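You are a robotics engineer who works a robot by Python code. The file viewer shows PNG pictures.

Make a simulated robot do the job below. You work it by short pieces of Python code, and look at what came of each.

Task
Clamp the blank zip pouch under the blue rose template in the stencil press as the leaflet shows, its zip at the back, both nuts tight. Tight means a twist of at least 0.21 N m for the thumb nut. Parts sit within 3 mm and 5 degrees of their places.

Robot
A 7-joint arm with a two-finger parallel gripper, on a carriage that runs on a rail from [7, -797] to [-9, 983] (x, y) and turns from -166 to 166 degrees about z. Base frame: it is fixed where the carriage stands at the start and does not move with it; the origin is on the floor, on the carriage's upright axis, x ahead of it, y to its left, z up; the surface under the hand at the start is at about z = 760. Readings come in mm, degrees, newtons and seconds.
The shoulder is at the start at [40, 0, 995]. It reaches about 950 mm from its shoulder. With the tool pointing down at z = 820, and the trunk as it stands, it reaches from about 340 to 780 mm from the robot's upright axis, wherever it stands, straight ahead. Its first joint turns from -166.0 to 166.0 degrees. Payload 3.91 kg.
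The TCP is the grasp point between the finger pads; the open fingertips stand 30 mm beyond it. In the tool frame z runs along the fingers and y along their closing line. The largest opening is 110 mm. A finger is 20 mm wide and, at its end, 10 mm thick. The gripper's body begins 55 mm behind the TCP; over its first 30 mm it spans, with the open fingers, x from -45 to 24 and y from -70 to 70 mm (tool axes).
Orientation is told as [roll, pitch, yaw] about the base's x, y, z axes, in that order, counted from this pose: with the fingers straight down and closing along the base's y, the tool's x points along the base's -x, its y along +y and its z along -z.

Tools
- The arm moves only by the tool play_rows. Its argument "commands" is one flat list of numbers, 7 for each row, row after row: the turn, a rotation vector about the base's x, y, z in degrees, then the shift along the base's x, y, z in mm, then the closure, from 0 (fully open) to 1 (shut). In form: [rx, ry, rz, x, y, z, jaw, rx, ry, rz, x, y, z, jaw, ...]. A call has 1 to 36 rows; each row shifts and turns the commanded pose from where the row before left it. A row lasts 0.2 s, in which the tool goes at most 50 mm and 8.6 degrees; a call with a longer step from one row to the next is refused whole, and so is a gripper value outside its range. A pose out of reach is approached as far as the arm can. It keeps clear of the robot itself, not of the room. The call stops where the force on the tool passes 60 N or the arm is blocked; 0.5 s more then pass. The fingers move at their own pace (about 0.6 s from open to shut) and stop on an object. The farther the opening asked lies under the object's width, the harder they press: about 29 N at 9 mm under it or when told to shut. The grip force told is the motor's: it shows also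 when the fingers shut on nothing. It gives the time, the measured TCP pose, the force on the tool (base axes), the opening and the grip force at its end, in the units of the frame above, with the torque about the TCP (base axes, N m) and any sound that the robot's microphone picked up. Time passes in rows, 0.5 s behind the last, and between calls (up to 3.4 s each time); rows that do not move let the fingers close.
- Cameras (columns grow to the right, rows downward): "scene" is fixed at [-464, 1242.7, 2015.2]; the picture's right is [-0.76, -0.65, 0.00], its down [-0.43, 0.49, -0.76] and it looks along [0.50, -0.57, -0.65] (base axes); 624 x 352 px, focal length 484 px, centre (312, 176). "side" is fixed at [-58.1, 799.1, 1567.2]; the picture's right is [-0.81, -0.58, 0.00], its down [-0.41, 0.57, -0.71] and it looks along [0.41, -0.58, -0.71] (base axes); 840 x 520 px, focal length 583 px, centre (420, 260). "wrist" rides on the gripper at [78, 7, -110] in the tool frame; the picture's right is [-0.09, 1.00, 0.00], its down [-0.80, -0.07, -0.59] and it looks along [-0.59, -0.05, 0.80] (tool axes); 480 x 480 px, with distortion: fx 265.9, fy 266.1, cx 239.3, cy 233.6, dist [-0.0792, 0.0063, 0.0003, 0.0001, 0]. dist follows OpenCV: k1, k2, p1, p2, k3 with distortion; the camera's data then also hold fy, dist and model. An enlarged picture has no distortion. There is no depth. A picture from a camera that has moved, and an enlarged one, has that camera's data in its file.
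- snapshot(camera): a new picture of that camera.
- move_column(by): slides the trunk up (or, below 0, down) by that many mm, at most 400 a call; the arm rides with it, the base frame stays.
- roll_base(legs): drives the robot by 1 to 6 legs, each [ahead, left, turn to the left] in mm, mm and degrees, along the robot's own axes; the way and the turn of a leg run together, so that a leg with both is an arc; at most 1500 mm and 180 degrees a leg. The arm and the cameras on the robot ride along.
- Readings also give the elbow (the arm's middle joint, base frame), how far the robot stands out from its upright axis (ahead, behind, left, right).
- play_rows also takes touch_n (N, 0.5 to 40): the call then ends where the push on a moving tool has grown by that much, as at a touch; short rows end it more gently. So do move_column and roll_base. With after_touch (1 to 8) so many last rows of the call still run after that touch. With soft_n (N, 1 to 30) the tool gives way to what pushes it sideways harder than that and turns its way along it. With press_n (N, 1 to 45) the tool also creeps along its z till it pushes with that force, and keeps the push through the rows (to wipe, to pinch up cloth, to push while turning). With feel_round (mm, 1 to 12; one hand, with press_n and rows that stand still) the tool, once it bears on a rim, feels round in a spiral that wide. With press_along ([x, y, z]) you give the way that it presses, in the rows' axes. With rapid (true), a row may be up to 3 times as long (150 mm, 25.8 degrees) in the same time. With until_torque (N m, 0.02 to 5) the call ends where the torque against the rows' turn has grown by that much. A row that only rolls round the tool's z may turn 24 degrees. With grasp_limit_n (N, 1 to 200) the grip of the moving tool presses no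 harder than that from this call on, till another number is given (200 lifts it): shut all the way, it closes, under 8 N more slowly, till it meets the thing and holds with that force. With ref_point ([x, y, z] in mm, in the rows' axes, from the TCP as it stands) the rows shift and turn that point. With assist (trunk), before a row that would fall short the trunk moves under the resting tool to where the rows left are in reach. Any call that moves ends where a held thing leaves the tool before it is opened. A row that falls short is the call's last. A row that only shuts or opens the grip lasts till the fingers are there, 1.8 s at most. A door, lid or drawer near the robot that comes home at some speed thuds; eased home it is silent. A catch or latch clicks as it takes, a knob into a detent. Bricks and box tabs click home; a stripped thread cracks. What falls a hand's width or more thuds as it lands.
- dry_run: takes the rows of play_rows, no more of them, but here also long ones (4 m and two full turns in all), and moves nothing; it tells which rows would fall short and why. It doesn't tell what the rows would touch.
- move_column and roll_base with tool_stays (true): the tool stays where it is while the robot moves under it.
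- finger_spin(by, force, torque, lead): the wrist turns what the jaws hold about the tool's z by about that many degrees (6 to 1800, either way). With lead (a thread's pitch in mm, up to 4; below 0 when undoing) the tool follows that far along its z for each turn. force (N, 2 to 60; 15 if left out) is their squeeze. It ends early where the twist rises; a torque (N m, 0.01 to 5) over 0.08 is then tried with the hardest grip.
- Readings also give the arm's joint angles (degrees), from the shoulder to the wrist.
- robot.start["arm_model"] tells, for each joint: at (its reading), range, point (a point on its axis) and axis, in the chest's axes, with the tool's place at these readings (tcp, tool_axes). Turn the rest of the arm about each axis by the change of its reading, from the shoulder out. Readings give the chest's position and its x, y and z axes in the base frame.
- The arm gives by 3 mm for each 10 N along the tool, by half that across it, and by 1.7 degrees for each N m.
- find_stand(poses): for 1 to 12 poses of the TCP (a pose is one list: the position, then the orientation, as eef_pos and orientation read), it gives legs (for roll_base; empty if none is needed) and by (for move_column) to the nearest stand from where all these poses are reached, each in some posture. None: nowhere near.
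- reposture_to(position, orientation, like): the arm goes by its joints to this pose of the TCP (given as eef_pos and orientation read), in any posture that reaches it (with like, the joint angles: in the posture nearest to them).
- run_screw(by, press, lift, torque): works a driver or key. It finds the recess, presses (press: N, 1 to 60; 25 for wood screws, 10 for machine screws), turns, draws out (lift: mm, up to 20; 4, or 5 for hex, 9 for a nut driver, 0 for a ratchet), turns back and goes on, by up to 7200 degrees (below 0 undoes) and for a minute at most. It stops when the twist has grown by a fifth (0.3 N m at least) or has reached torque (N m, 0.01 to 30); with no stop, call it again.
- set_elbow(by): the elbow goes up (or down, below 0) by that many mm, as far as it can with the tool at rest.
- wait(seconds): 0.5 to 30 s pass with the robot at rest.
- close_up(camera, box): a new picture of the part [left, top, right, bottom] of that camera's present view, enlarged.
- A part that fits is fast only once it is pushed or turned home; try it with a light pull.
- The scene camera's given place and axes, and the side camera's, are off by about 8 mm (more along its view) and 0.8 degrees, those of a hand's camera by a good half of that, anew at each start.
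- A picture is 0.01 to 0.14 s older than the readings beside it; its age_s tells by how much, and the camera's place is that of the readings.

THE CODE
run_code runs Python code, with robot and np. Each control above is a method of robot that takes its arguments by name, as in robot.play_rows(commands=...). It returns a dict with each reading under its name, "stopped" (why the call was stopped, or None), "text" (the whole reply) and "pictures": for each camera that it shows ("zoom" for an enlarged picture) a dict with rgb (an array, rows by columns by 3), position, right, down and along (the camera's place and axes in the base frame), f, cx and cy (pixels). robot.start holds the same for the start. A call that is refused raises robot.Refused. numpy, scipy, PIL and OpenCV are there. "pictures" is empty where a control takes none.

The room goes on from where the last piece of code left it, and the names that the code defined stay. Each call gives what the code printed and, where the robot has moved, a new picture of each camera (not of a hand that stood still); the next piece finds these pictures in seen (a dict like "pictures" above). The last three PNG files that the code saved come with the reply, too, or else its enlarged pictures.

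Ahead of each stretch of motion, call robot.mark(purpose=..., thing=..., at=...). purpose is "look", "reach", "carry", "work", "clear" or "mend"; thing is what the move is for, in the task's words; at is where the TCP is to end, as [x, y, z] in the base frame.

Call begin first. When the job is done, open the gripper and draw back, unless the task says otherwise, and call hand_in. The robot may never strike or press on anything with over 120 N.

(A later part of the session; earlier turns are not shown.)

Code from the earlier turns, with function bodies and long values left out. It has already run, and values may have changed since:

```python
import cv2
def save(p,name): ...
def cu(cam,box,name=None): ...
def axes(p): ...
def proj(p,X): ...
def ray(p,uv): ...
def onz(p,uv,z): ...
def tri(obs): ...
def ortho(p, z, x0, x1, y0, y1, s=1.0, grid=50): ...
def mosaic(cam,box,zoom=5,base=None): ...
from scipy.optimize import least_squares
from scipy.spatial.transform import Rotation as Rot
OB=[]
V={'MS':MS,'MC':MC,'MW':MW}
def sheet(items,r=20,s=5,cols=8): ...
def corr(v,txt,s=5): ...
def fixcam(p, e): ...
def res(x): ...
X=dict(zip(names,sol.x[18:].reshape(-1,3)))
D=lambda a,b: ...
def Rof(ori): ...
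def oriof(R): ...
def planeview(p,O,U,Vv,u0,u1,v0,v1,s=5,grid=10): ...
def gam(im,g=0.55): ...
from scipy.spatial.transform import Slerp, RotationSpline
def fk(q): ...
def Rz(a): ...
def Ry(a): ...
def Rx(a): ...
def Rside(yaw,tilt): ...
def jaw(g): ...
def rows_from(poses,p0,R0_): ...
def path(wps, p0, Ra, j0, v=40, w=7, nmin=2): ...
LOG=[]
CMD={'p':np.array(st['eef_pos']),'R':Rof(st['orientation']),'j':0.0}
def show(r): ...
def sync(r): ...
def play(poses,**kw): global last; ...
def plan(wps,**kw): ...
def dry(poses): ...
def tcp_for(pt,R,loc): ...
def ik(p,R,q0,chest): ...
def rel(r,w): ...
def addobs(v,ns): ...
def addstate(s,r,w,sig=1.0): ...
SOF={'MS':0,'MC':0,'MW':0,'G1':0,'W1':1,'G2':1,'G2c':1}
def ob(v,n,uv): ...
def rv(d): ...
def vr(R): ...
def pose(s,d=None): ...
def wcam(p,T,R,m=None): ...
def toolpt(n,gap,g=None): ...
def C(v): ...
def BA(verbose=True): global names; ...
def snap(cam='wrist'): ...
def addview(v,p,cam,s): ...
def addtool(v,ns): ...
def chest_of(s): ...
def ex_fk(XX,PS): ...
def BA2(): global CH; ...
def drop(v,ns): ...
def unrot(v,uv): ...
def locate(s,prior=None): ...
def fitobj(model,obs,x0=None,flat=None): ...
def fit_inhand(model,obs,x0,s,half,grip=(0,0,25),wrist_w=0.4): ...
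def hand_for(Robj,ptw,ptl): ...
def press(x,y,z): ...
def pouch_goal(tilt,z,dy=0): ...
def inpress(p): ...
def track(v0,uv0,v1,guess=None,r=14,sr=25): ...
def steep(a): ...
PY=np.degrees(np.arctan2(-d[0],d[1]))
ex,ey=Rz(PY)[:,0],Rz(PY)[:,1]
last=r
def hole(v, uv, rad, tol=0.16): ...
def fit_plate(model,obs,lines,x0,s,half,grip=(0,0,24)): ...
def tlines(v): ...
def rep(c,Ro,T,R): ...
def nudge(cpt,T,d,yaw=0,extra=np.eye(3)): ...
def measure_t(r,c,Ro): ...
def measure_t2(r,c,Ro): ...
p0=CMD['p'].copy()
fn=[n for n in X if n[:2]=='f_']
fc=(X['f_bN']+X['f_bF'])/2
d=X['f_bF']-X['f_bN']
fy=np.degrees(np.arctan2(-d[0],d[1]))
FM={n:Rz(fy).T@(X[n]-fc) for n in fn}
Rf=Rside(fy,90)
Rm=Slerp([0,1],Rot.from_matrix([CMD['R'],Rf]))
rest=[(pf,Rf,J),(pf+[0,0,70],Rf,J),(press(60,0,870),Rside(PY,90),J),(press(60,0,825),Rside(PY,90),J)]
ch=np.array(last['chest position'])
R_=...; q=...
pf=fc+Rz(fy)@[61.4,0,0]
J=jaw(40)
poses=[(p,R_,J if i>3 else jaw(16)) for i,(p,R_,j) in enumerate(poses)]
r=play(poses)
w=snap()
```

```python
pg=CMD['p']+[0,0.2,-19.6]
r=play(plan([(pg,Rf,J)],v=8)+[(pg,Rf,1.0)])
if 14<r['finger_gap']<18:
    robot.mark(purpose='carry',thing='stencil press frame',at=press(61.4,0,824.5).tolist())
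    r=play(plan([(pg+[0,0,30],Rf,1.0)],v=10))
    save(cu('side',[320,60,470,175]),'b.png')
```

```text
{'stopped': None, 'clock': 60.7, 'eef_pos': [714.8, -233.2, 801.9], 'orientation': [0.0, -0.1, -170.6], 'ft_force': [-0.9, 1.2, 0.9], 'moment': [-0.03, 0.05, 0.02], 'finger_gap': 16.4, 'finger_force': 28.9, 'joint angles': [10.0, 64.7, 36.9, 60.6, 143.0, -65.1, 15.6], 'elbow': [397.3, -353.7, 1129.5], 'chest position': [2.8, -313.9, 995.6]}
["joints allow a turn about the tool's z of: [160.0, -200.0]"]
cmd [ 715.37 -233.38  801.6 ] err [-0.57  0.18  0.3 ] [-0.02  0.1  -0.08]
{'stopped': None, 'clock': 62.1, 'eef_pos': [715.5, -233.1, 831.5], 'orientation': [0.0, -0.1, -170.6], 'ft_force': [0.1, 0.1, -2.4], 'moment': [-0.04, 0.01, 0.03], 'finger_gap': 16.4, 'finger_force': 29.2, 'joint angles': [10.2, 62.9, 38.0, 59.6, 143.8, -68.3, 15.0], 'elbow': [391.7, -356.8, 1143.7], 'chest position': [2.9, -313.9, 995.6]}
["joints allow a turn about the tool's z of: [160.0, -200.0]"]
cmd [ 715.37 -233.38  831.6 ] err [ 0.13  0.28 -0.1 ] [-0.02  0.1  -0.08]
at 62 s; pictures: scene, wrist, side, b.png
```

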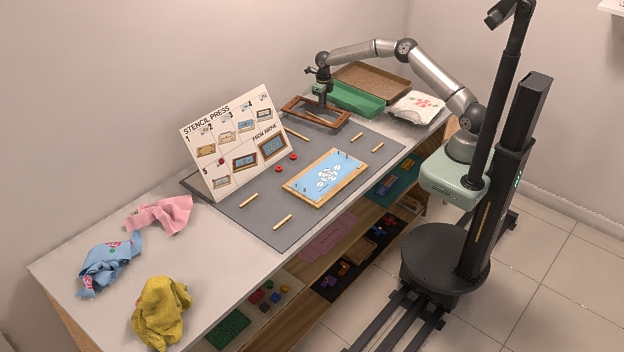

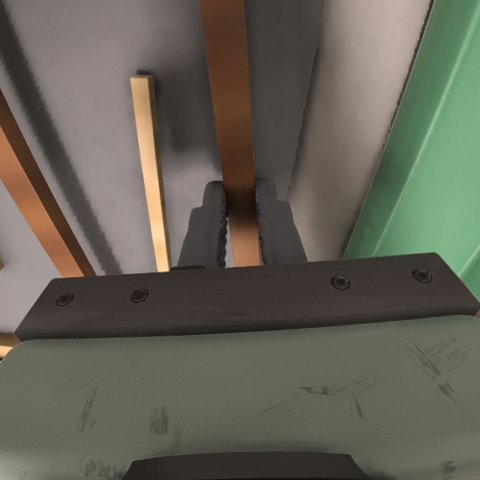

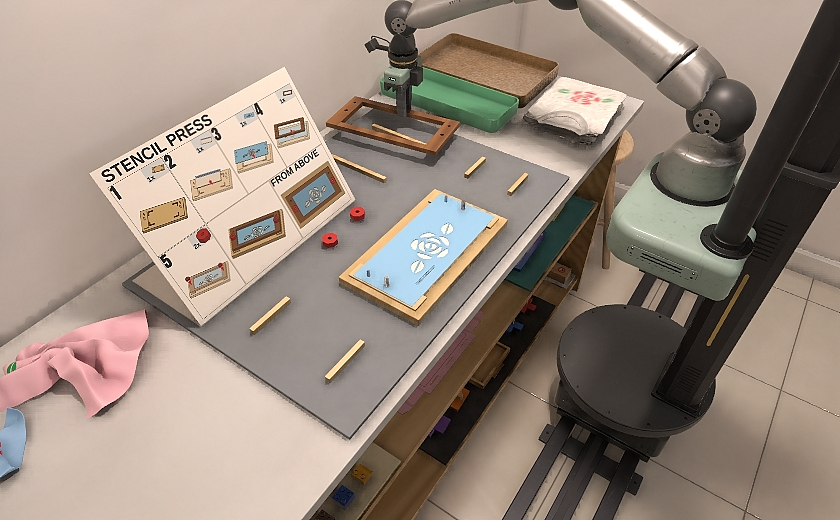

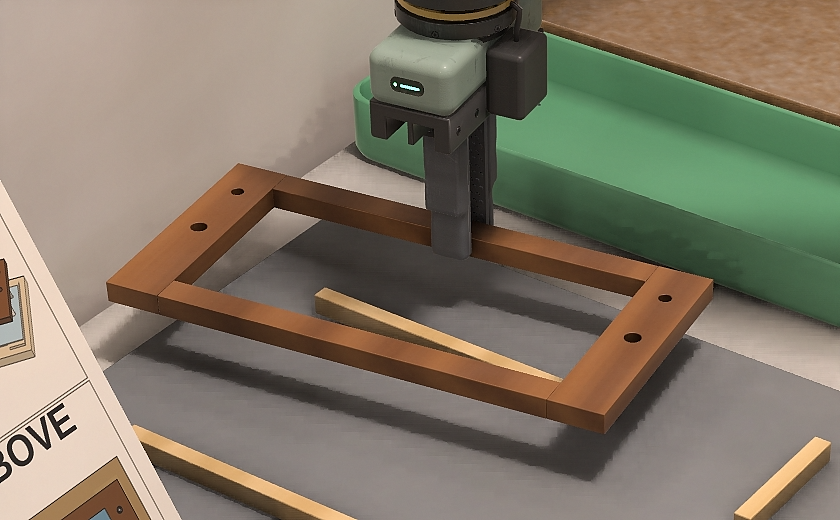

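```python
Rt1=Rside(PY,90);Rm=Slerp([0,1],Rot.from_matrix([Rf,Rt1]))
pe=press(61.4,0,860)+[1.4,-160,0]
poses=plan([(np.array([690,-222,853.]),Rm(0.1).as_matrix(),1),(np.array([565,-150,862.]),Rm(0.65).as_matrix(),1),(pe,Rt1,1)],v=28,w=6)
for p,R_,j in poses[::3]:
    Q=R_@Rf.T@Rz(fy);print([(p+Q@[a,b,-31]).round(0) for a in(8.6,-131.4) for b in(146,-146)])
if 'every row is in reach' in dry(poses)['text']:
    r=play(poses);ch0=np.array(r['chest position'])
    r=robot.roll_base(legs=[[-1.4,160,0]]);show(r);LOG.append((None,r));last=r
    CMD['p']=CMD['p']+(np.array(r['chest position'])-ch0)*[1,1,0]
    w=snap();addstate(20,r,w)
    addview('W20',mosaic('wrist',[0,0,400,280],4),'wrist',20);addview('G20',mosaic('side',[320,165,540,335],6),'side',20)
    save(cv2.resize(V['W20']['rgb'],None,fx=1,fy=1)[:1320,:1850],'a.png');save(V['G20'],'b.png')
```

```text
[array([ 853., -209.,  808.]), array([ 567., -268.,  808.]), array([825., -72., 808.]), array([ 539., -131.,  808.])]
[array([ 790., -143.,  826.]), array([ 534., -284.,  826.]), array([722., -21., 826.]), array([ 466., -161.,  826.])]
[array([709., -74., 830.]), array([ 514., -292.,  830.]), array([604.,  19., 830.]), array([ 409., -198.,  830.])]
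[array([614.,  -5., 831.]), array([ 500., -274.,  831.]), array([485.,  49., 831.]), array([ 371., -220.,  831.])]
[array([510.,  75., 830.]), array([ 483., -216.,  830.]), array([371.,  88., 830.]), array([ 343., -202.,  830.])]
15 every row is in reach
{'stopped': None, 'clock': 65.5, 'eef_pos': [467.3, -45.5, 859.2], 'orientation': [0.1, 0.0, -89.8], 'ft_force': [1.3, 0.2, -1.2], 'moment': [0.02, -0.1, -0.03], 'finger_gap': 16.4, 'finger_force': 29.3, 'joint angles': [9.6, 46.9, 58.9, 105.7, 131.7, -56.7, -19.9], 'elbow': [335.3, -327.9, 1241.2], 'chest position': [2.9, -313.8, 995.6]}
["joints allow a turn about the tool's z of: [210.0, -160.0]"]
cmd [466.6  -42.98 860.  ] err [ 0.7  -2.52 -0.8 ] [ 0.   -0.1  -0.25]
{'stopped': None, 'clock': 67.0, 'eef_pos': [465.2, 116.8, 858.9], 'orientation': [-0.2, 0.1, -89.8], 'ft_force': [0.5, 0.5, -2.1], 'moment': [-0.02, -0.07, -0.01], 'finger_gap': 16.4, 'finger_force': 28.6, 'joint angles': [9.7, 46.9, 58.9, 105.8, 131.8, -56.6, -19.9], 'elbow': [330.6, -171.4, 1240.8], 'chest position': [1.6, -151.0, 996.8]}
at 67 s; pictures: scene, wrist, side, a.png, b.png
```

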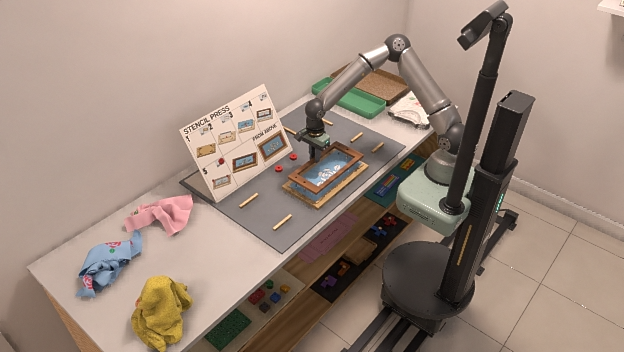

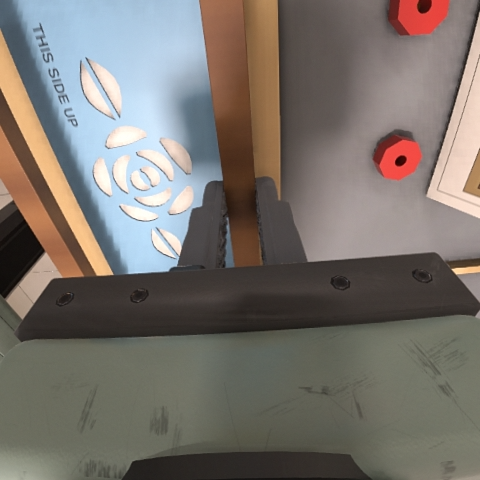

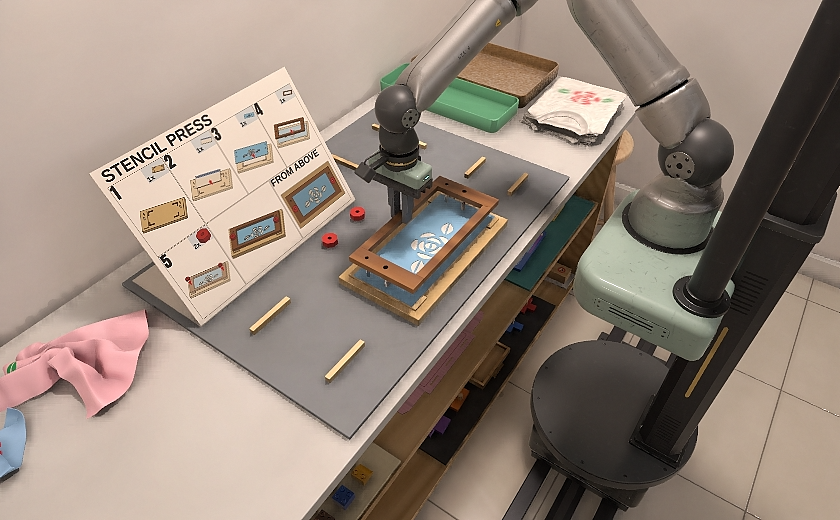

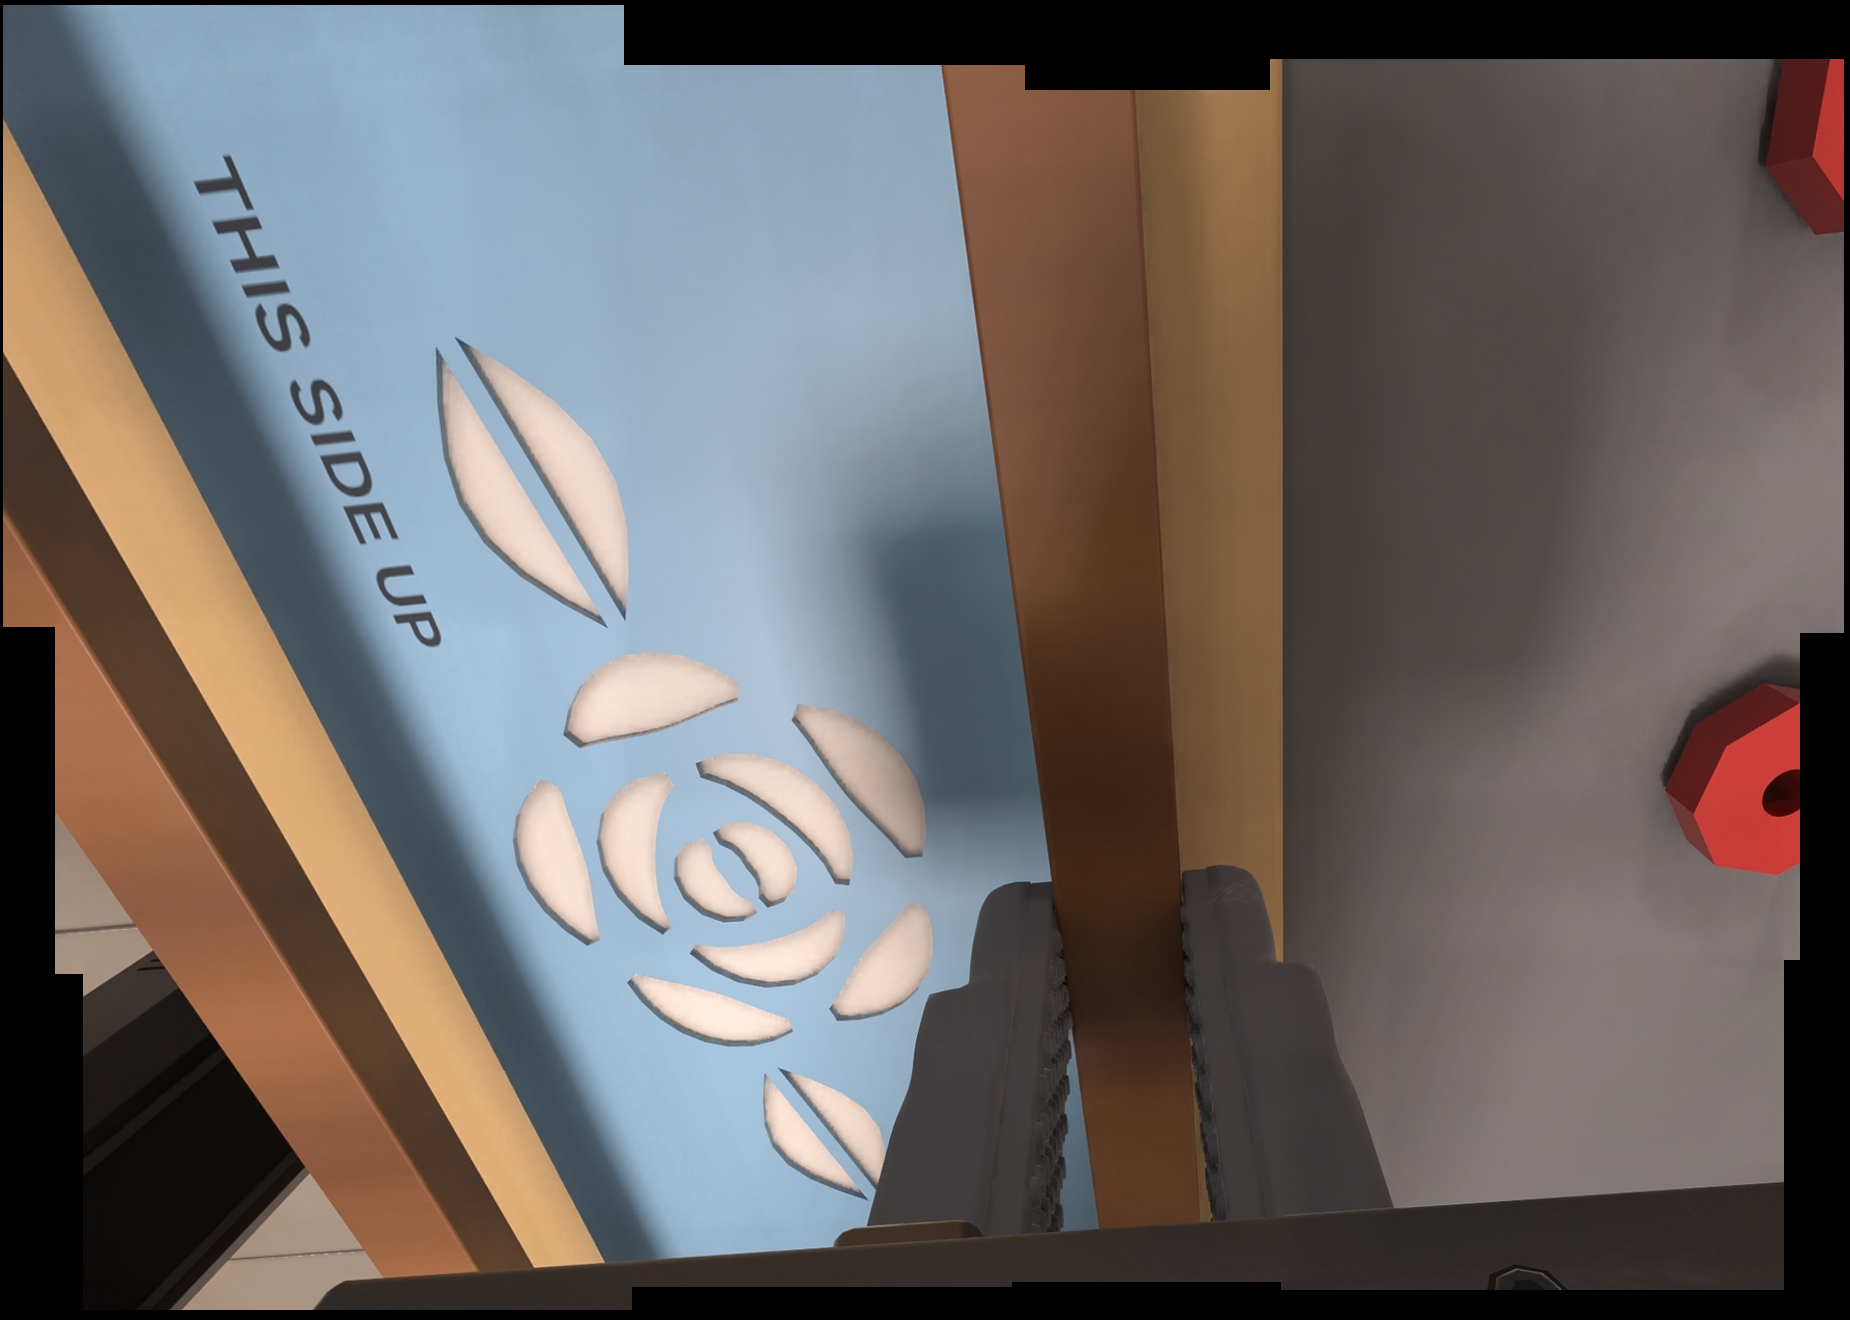

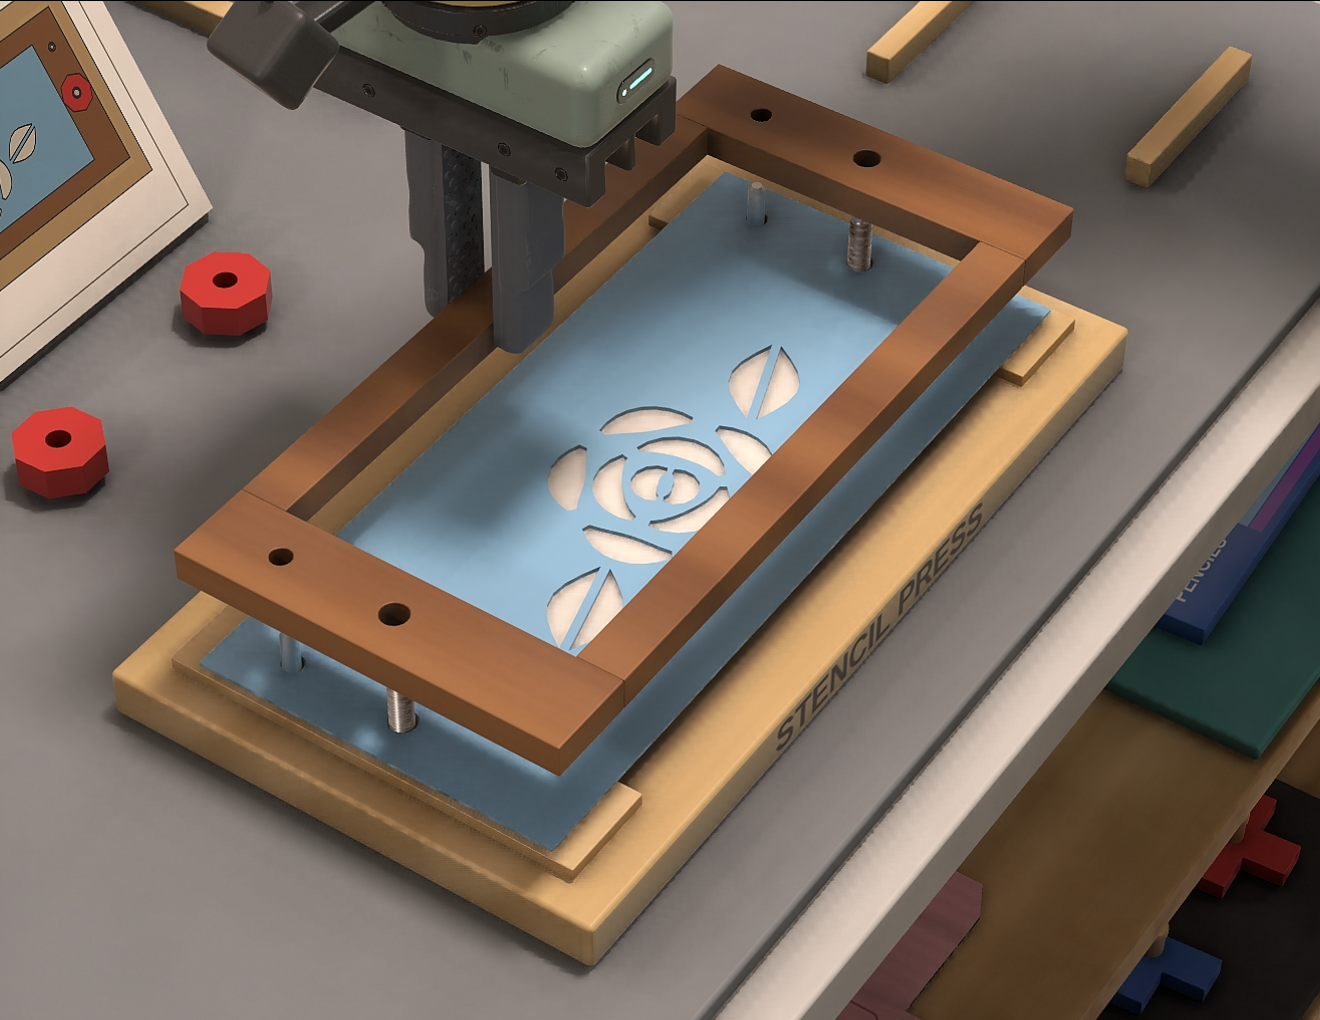

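```python
addview('W20n',mosaic('wrist',[360,0,480,200],4),'wrist',20)
for i,uv in enumerate([(561.5,174.5),(504,149.5),(368.5,90.5)]): ob('G20','scr%d'%i,uv)
leaf={'lf0':((569,651),(436,346)),'lf1':((560,647),(455,336)),'lf2':((611,568),(608,628)),'lf3':((602,566),(625,620)),'lf4':((757,419),(765,1072)),'lf5':((749,415),(779,1067))}
new=[]
for n,(a,b) in leaf.items():
    X[n]=onz(C('G18'),a,793.2);new+=[['G18',n,np.array(a,float)],ob('W20',n,b)]
locate(20)
for n in('nutL','nutR'): new.append(ob('W20n',n,hole('W20n',proj(C('W20n'),X[n]),48,0.3)))
fo=[('G20',n,hole('G20',uv,22,0.3)) for n,uv in {'f_sN':(761,115),'f_bN':(866.5,158),'f_sF':(280.5,556.5),'f_bF':(394,614)}.items()]
fo+=[('G20',n,np.array(uv,float)) for n,uv in {'f_NR':(719,64),'f_NL':(1073,208),'f_FR':(175,550),'f_FL':(559.5,749)}.items()]
save(gam(sheet(new+fo+[o for o in OB if o[0]=='G20'],r=20,s=5),0.7),'a.png')
```

```text
state 20 [464.85 116.7  859.67] [ -0.08  -0.04 -89.75] vs cmd [-0.45 -3.12 -0.33] [-0.04  0.08 -0.2 ] vs fk [ 0.46 -3.08 -0.85] res 7.006977702219698
at 67 s; pictures: a.png
```

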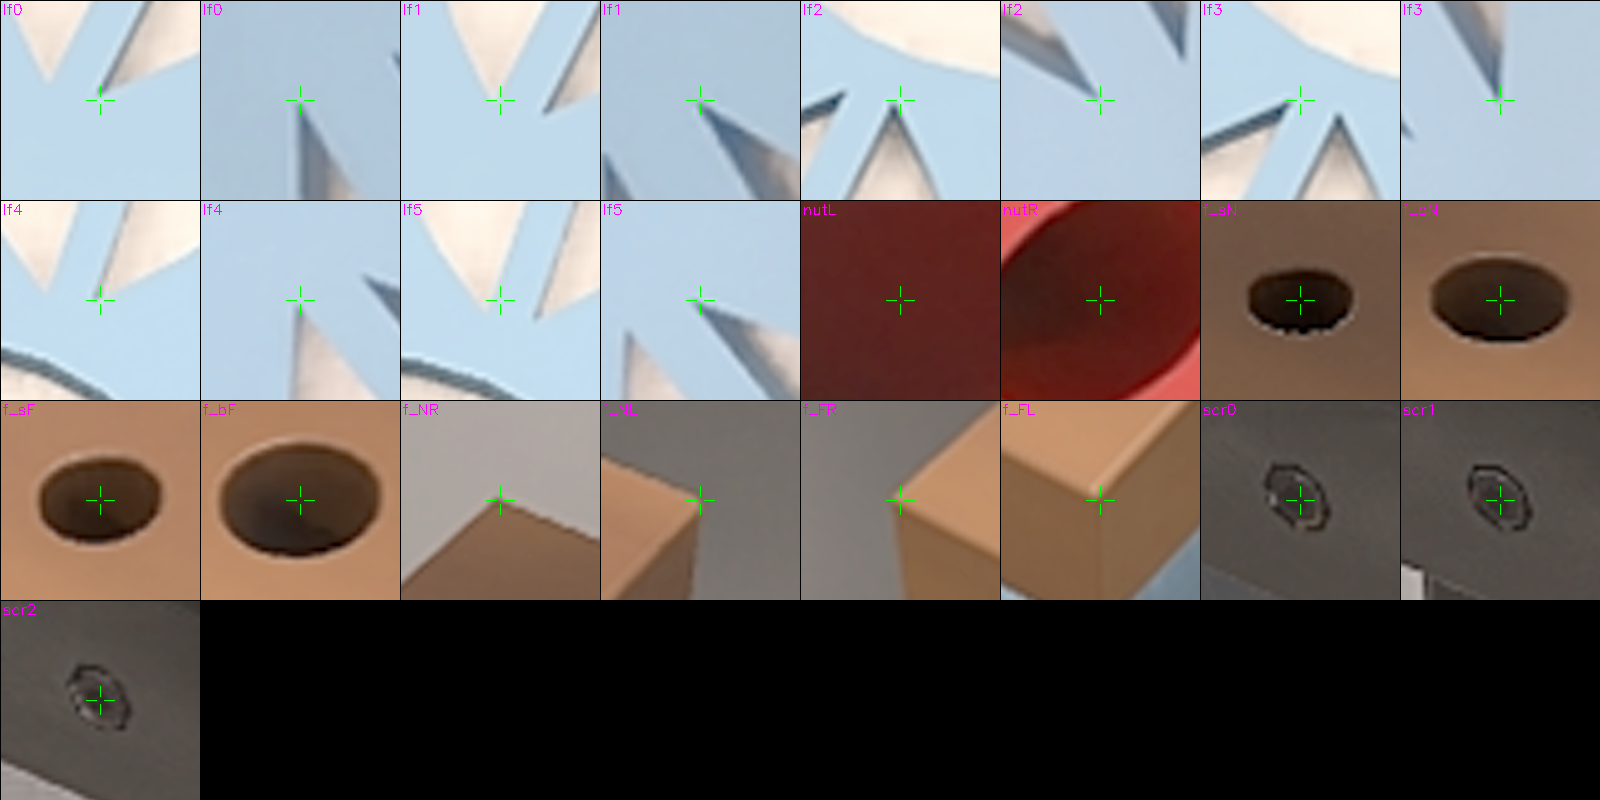

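```python
for (n,(a,b)),d in zip(leaf.items(),[(-2,-2),(-7,3),(-6,1),(-8,1),(-8,2),(-12,15)]): X[n]=onz(C('G18'),np.array(a)+np.array(d)/5,793.2)
corr('G20','scr0(-3,-2) scr1(0,-2) scr2(0,-3)');drop('W20n',['nutL']);corr('W20','lf5(-8,0) lf4(-1,5)')
fo[-1]=('G20','f_FL',fo[-1][2]+[-0.8,-0.8]);fo[-2]=('G20','f_FR',fo[-2][2]+[-1.4,-0.4])
T,R=locate(20)
for o in OB:
    if SOF[o[0]]==20 and o[1] in X: print(o[1],proj(C(o[0]),X[o[1]])-o[2])
FM={'f_bN':[0,-130,0],'f_sN':[42,-130,0],'f_bF':[0,130,0],'f_sF':[42,130,0],'f_NL':[-69.9,-145.9,0],'f_NR':[69.9,-145.9,0],'f_FL':[-69.9,145.9,0],'f_FR':[69.9,145.9,0]}
def flines(v):
    L=[]
    for xx,uvs in [(53,[(941,66),(1052,880)]),(70,[(1136,92),(1182,870)]),(-53,[(3,512),(479,1270)]),(-70,[(55,810),(384,1276)])]:
        L+=[(v,(xx,50,0),(xx,-50,0),np.array(uv,float)) for uv in uvs]
    return L
def fit_frame(obs,lines,x0):
    cams={v:C(v) for v in set([o[0] for o in obs]+[l[0] for l in lines])}
    def f(x):
        Ro=rv(x[:3]);r=list(np.concatenate([(proj(cams[v],Ro@FM[n]+x[3:])-np.array(uv))*(3 if n[2].islower() else 1.5) for v,n,uv in obs]))
        for v,a,b,uv in lines:
            A=proj(cams[v],Ro@np.array(a)+x[3:]);B=proj(cams[v],Ro@np.array(b)+x[3:]);d=(B-A)/np.linalg.norm(B-A);r.append(0.6*(d[0]*(uv-A)[1]-d[1]*(uv-A)[0]))
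        return np.array(r)
    so=least_squares(f,x0,loss='soft_l1');print('res',so.fun.round(1));return so.x[3:],rv(so.x[:3])
c,Ro=fit_frame(fo,flines('W20'),np.r_[0,0,0,404,116,840])
def repf(c,Ro,T,R):
    print('in hand',(c-T)@R,vr(Rside(0,90)@R.T@Ro),'rot in press',vr(Rz(-PY)@Ro))
    print({n:inpress(c+Ro@(np.array(FM[n])-[0,0,12])) for n in ['f_bF','f_bN','f_sF','f_sN']})
repf(c,Ro,T,R)
```

```text
state 20 [464.98 116.65 859.49] [ -0.06   0.11 -89.89] vs cmd [-0.32 -3.17 -0.51] [ 0.11  0.07 -0.33] vs fk [ 0.59 -3.13 -1.04] res 1.5395377446479512
lf0 [-0.84 -0.21]
lf1 [1.14 0.77]
lf2 [ 0.54 -0.26]
lf3 [-0.2  -0.64]
lf4 [ 0.05 -0.35]
lf5 [-0.64  0.22]
nutR [0.09 0.31]
res [-0.2  0.3 -0.   0.1  0.3 -0.2  0.2 -0.2 -1.5 -0.6  1.   0.3 -0.8  0.4  0.1 -0.   0.5 -0.1 -0.1 -0.7  1.9 -0.2 -0.2 -1.3]
in hand [  0.38 -61.42  20.71] [-0.08  0.14  0.16] rot in press [ 0.03  0.2  -0.17]
{'f_bF': array([  0.09, 130.41, 826.92]), 'f_bN': array([  -0.7 , -129.58,  826.77]), 'f_sF': array([ 42.09, 130.29, 826.77]), 'f_sN': array([  41.3 , -129.71,  826.62])}
at 67 s; pictures: none, as the robot has not moved
```

```python
CMD['p']=T.copy()
p_,R_=nudge(c,T,[0.3,-0.4,-10.5],0.15,Ry(-0.2))
r=play([(CMD['p']+(p_-CMD['p'])*t,R_,1) for t in (0.25,0.55,0.85,1,1)])
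def measure_f(r,s,s0,c,Ro):
    addstate(s,r,snap());W,Gv='W%d'%s,'G%d'%s;W0,G0='W%d'%s0,'G%d'%s0
    addview(W,mosaic('wrist',[0,0,400,280],4),'wrist',s);addview(Gv,mosaic('side',[320,165,540,335],6),'side',s)
    for o in [o for o in OB if o[0]==G0]:
        T,R=pose(s);ob(Gv,o[1],track(G0,o[2],Gv,guess=proj(C(Gv),T+R@toolpt(o[1],0)),r=10,sr=12))
    locate(s)
    for o in [o for o in OB if o[0]==W0]: ob(W,o[1],track(W0,o[2],W,guess=proj(C(W),X[o[1]]),r=25,sr=25))
    T,R=locate(s);T0,R0_=pose(s0);Q=R@R0_.T;c1=T+Q@(c-T0);Ro1=Q@Ro
    fo=[(Gv,n,hole(Gv,proj(C(Gv),c1+Ro1@FM[n]),22,0.3)) for n in ['f_sF','f_bF','f_sN','f_bN']]
    repf(c1,Ro1,T,R)
    c,Ro=fit_frame(fo,flines(W),np.r_[vr(Ro1),c1]);repf(c,Ro,T,R)
    save(sheet(fo,r=25,s=8,cols=4),'a.png');save(V[Gv],'b.png')
    return c,Ro,T,R
c,Ro,T,R=measure_f(r,21,20,c,Ro)
```

```text
{'stopped': None, 'clock': 68.9, 'eef_pos': [464.2, 116.6, 848.2], 'orientation': [-0.2, 0.1, -89.8], 'ft_force': [0.1, 0.4, -1.7], 'moment': [-0.05, -0.1, 0.0], 'finger_gap': 16.4, 'finger_force': 29.4, 'joint angles': [9.3, 47.6, 58.0, 106.1, 130.8, -55.6, -19.3], 'elbow': [339.6, -168.9, 1236.9], 'chest position': [0.2, -151.5, 995.1]}
["joints allow a turn about the tool's z of: [210.0, -160.0]"]
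cmd [465.22 116.42 849.2 ] err [-1.02  0.18 -1.  ] [ 0.1  0.4 -0.4]
weak [504.  149.1] 0.7126781940460205
weak [368.5  89.9] 0.7084876298904419
state 21 [464.65 117.1  849.9 ] [ -0.1    0.13 -89.76] vs cmd [-0.56  0.69  0.7 ] [ 0.13  0.3  -0.36] vs fk [ 0.12 -1.4  -0.19] res 0.56066393810308
state 21 [465.24 116.25 849.13] [ -0.07   0.07 -89.86] vs cmd [ 0.02 -0.17 -0.07] [ 0.07  0.27 -0.45] vs fk [ 0.71 -2.25 -0.96] res 2.761146639857969
in hand [  0.38 -61.42  20.71] [-0.08  0.14  0.16] rot in press [-0.    0.21 -0.14]
{'f_bF': array([  0.27, 129.95, 816.48]), 'f_bN': array([  -0.38, -130.05,  816.5 ]), 'f_sF': array([ 42.27, 129.85, 816.33]), 'f_sN': array([  41.62, -130.15,  816.35])}
res [ 0.2 -0.4  0.2  0.2 -0.4 -0.1 -0.2  0.3  0.4 -0.3  0.2 -0.7  1.7 -0.4 -0.3 -1.3]
in hand [  0.59 -61.44  20.53] [-0.04 -0.01  0.13] rot in press [ 0.03  0.05 -0.18]
{'f_bF': array([  0.35, 130.17, 816.74]), 'f_bN': array([  -0.45, -129.82,  816.61]), 'f_sF': array([ 42.35, 130.05, 816.7 ]), 'f_sN': array([  41.55, -129.95,  816.57])}
at 69 s; pictures: scene, wrist, side, a.png, b.png
```

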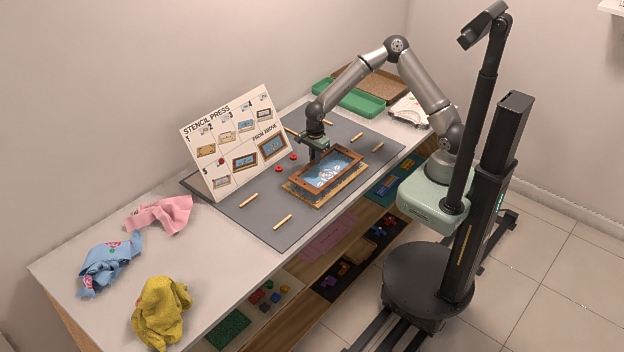

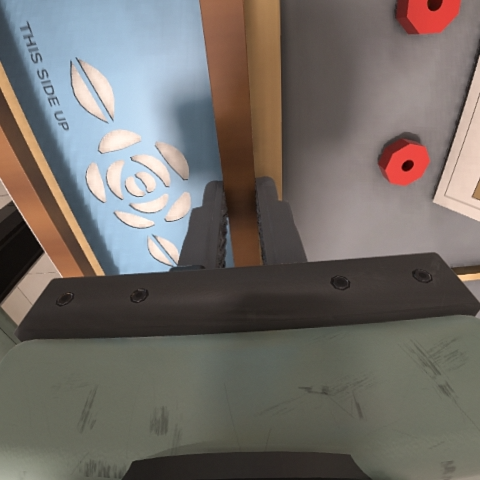

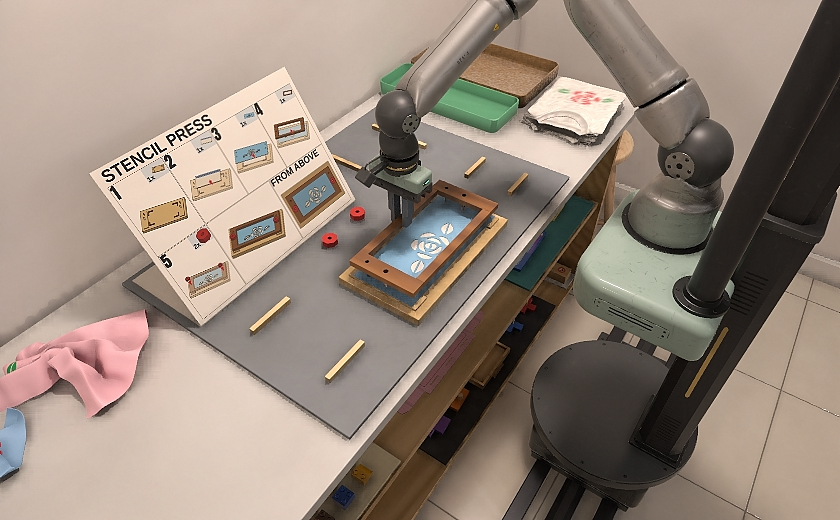

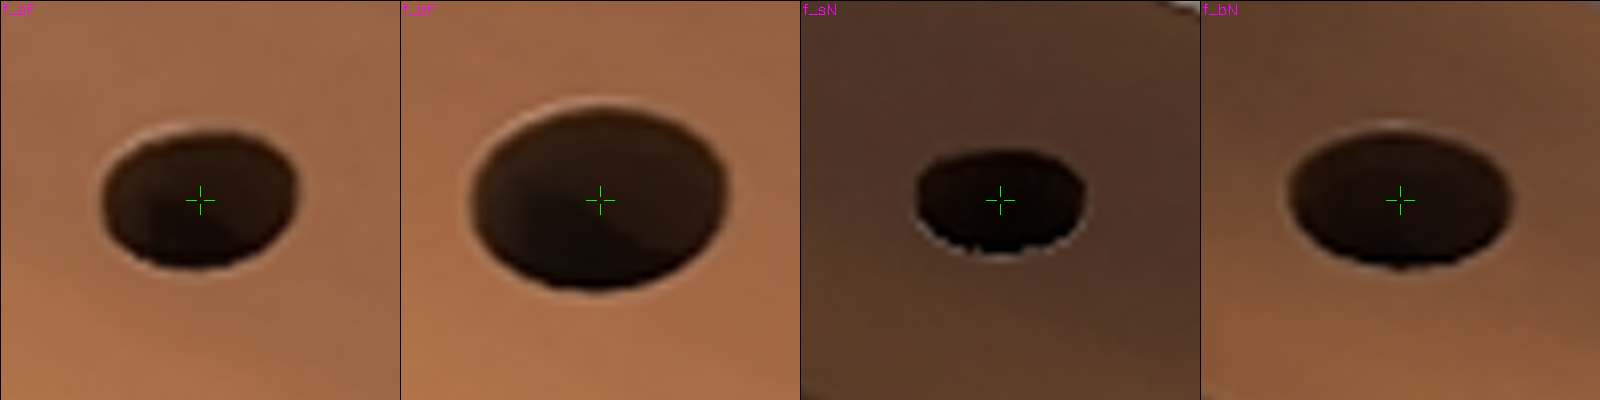

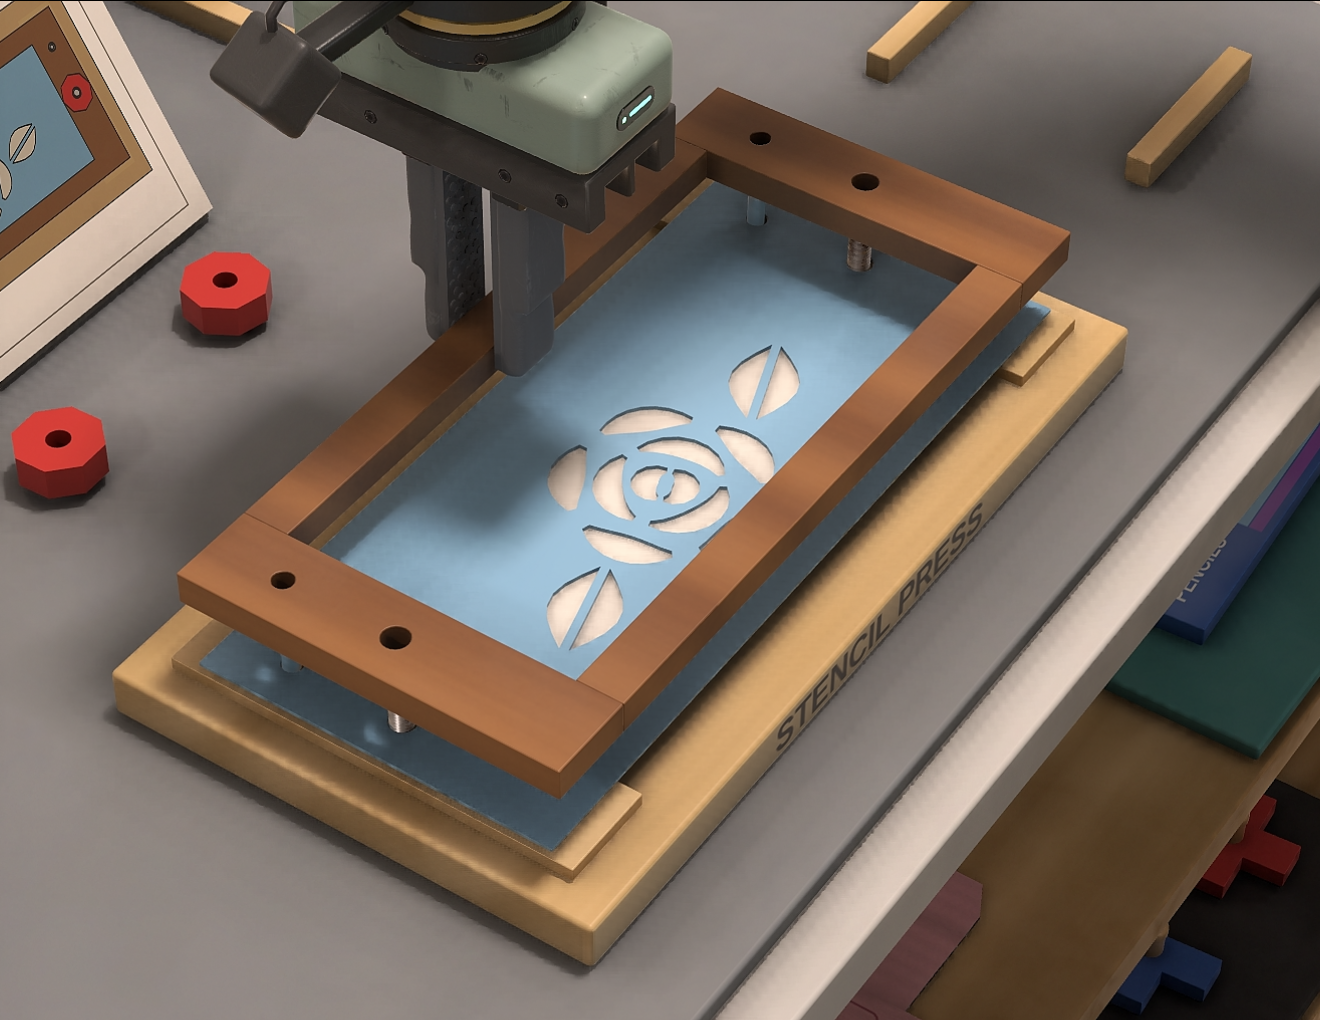

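```python
p0=CMD['p'].copy();R_=Rz(0.08)@CMD['R']
r=play([(p0+[0,0,-dz],R_,1) for dz in (1.5,3,4.5,6.5,8.5,10.5,13,16,19,21.5,23,24)],touch_n=4)
save(cu('side',[330,190,520,320]),'b.png')
```

```text
{'stopped': None, 'clock': 71.5, 'eef_pos': [465.6, 115.1, 825.7], 'orientation': [-0.2, 0.1, -89.7], 'ft_force': [-0.2, -0.9, 1.0], 'moment': [-0.16, -0.08, 0.03], 'finger_gap': 16.4, 'finger_force': 29.5, 'joint angles': [8.0, 49.6, 55.8, 106.5, 128.5, -53.5, -18.0], 'elbow': [342.1, -164.8, 1225.6], 'chest position': [0.0, -151.6, 995.1]}
["joints allow a turn about the tool's z of: [210.0, -160.0]"]
cmd [465.22 116.42 825.2 ] err [ 0.38 -1.32  0.5 ] [ 0.1   0.4  -0.38]
at 72 s; pictures: scene, wrist, side, b.png
```

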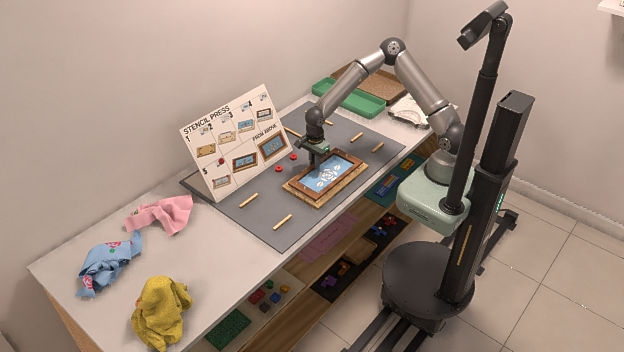

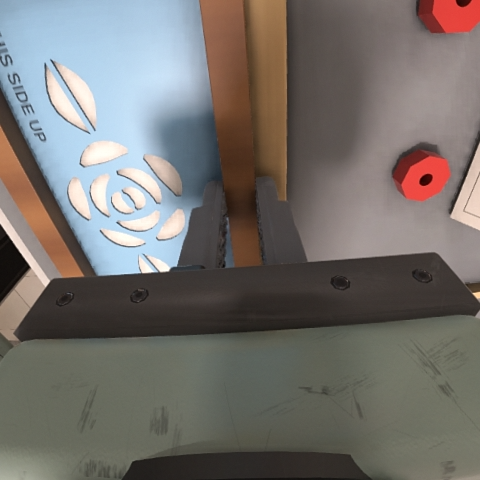

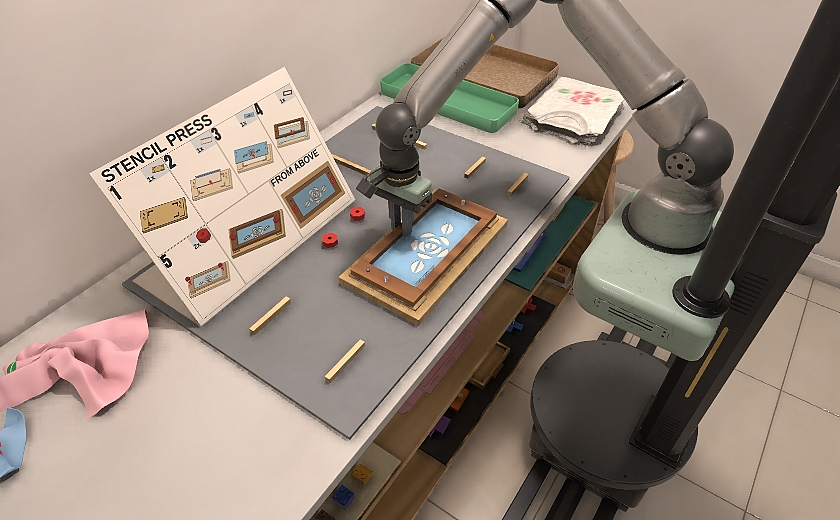

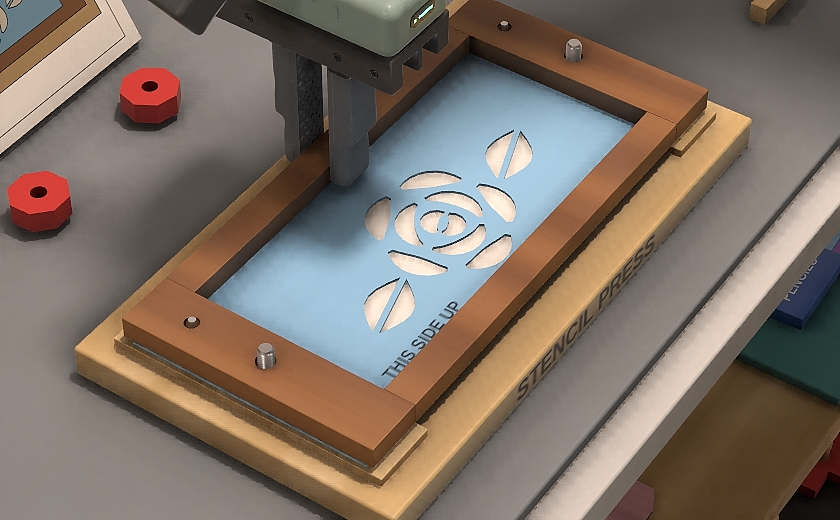

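```python
def nutfit(v,c0,z):
    im=planeview(C(v),[c0[0],c0[1],z],[0,-1,0],[-1,0,0],-25,25,-25,25,s=10,grid=0)
    return im
tiles=[]
for n,vs in(('nutR',['MW','W1','W20n']),('nutL',['MW','W1','W20n'])):
    tiles.append(np.hstack([planeview(C(v),X[n],[0,-1,0],[-1,0,0],-25,25,-25,25,s=10,grid=5) for v in vs]));print(X[n])
save(np.vstack(tiles),'a.png')
```

```text
[582.83 112.   785.99]
[576.04 205.98 785.99]
at 72 s; pictures: a.png
```

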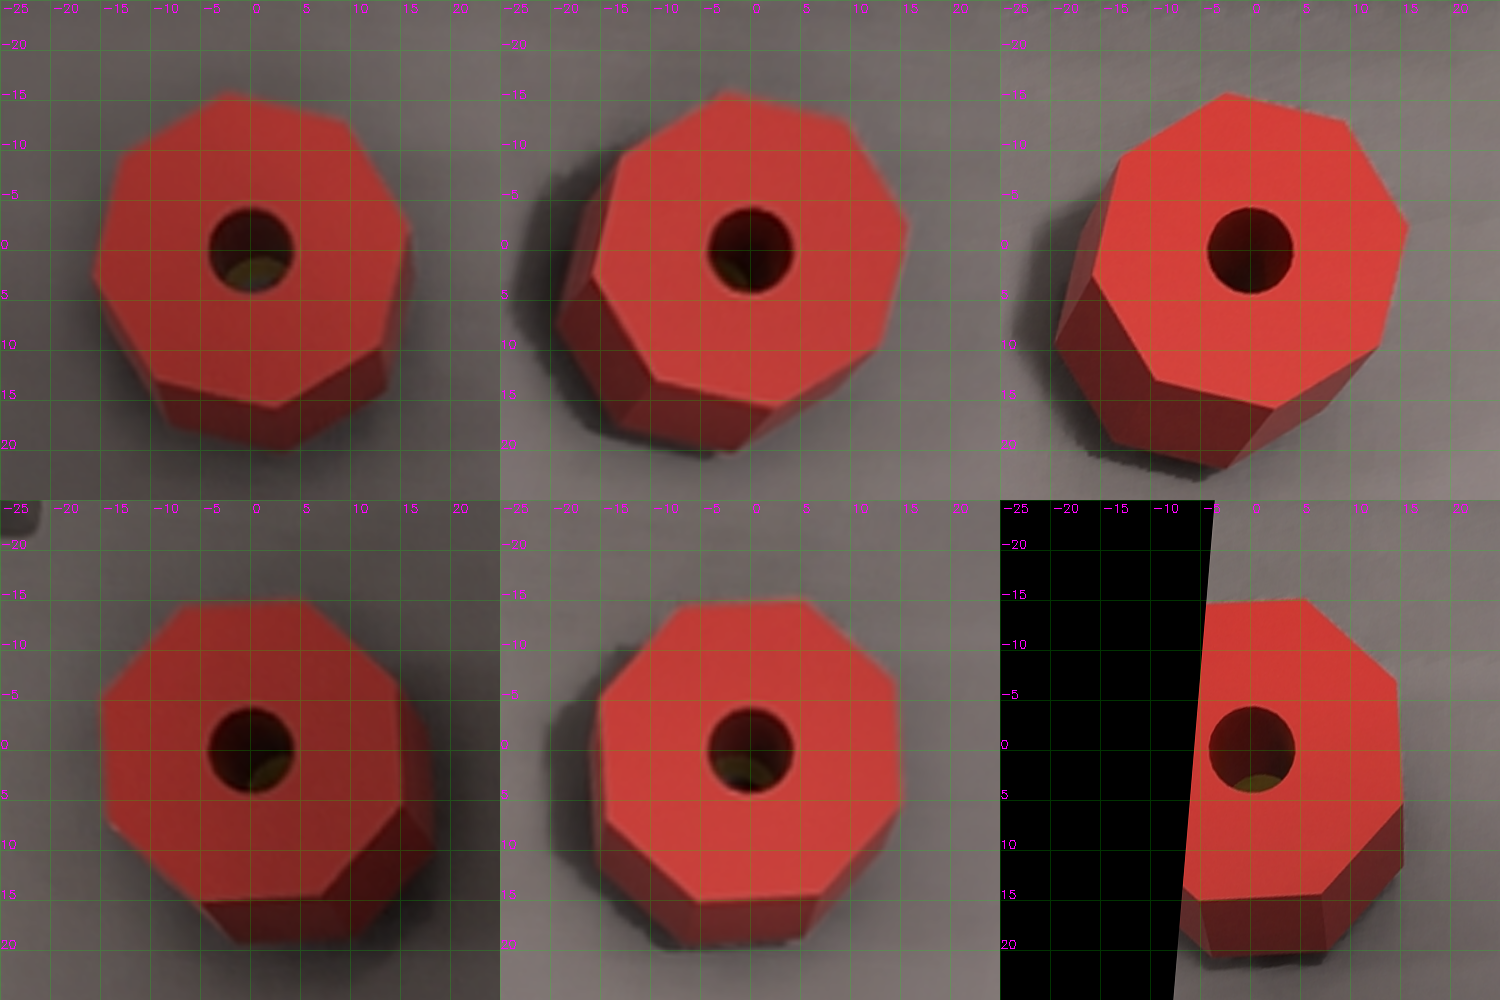

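```python
robot.mark(purpose='clear',thing='stencil press frame',at=(CMD['p']+[0,0,25]).tolist())
r=play([(CMD['p'],CMD['R'],jaw(44))])
J=jaw(44);Rn=Rside(-13.9,90);pn=np.r_[X['nutR'][:2],802.8]
robot.mark(purpose='reach',thing='thumb nut',at=pn.tolist())
poses=plan([(CMD['p']+[0.5,0,20],CMD['R'],J),(np.array([500,115,854.]),Rside(-4,90),J),(pn+[-25,1,45],Rside(-12,90),J),(pn+[0,0,20],Rn,J)],v=18,w=5)
r=play(poses);addstate(22,r,snap())
addview('W22',mosaic('wrist',[160,100,320,260],4),'wrist',22)
T,R=locate(22)
def nut_in_tool(v,s,ztool=None):
    # fit the octagon's top face: its hole gives the ray
    T,R=pose(s);z=786.0 if ztool is None else T[2]-ztool
    uv=hole(v,proj(C(v),[T[0],T[1],z]),60,0.3);uv=hole(v,uv,55,0.3);pt=onz(C(v),uv,z)
    return pt,(pt-T)@R,planeview(C(v),[T[0],T[1],z],R[:,1],-R[:,0],-35,35,-25,25,s=14,grid=5)
pt,loc,im=nut_in_tool('W22',22);print(pt,loc);save(im,'a.png')
```

```text
{'stopped': None, 'clock': 72.1, 'eef_pos': [465.0, 117.5, 825.6], 'orientation': [-0.2, 0.1, -89.7], 'ft_force': [-0.1, -0.3, 0.1], 'moment': [-0.01, 0.04, 0.0], 'finger_gap': 44.4, 'finger_force': 0.1, 'joint angles': [7.9, 49.6, 55.7, 106.6, 128.4, -53.4, -17.9], 'elbow': [342.8, -160.6, 1227.2], 'chest position': [0.1, -151.5, 995.0]}
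['mean force: [-0.23, -0.51, 0.56]', "joints allow a turn about the tool's z of: [210.0, -160.0]"]
cmd [465.22 116.42 825.2 ] err [-0.22  1.08  0.4 ] [ 0.1   0.4  -0.38]
{'stopped': None, 'clock': 74.6, 'eef_pos': [582.6, 112.3, 822.3], 'orientation': [-0.1, 0.1, -104.0], 'ft_force': [0.1, 0.1, -0.1], 'moment': [0.0, -0.01, -0.05], 'finger_gap': 44.4, 'finger_force': 0.0, 'joint angles': [4.3, 58.5, 51.4, 83.3, 131.2, -62.1, -19.3], 'elbow': [378.0, -148.1, 1172.9], 'chest position': [0.3, -151.5, 995.1]}
["joints allow a turn about the tool's z of: [210.0, -160.0]"]
cmd [582.83 112.   822.8 ] err [-0.23  0.3  -0.5 ] [ 0.12  0.07 -0.1 ]
state 22 [581.75 113.39 822.43] [  -0.09    0.08 -103.83] vs cmd [-1.08  1.38 -0.37] [0.1  0.07 0.07] vs fk [ 0.85 -1.09 -0.13] res 0
[582.35 114.4  786.  ] [ 1.08  0.4  36.43]
at 75 s; pictures: scene, wrist, side, a.png
```

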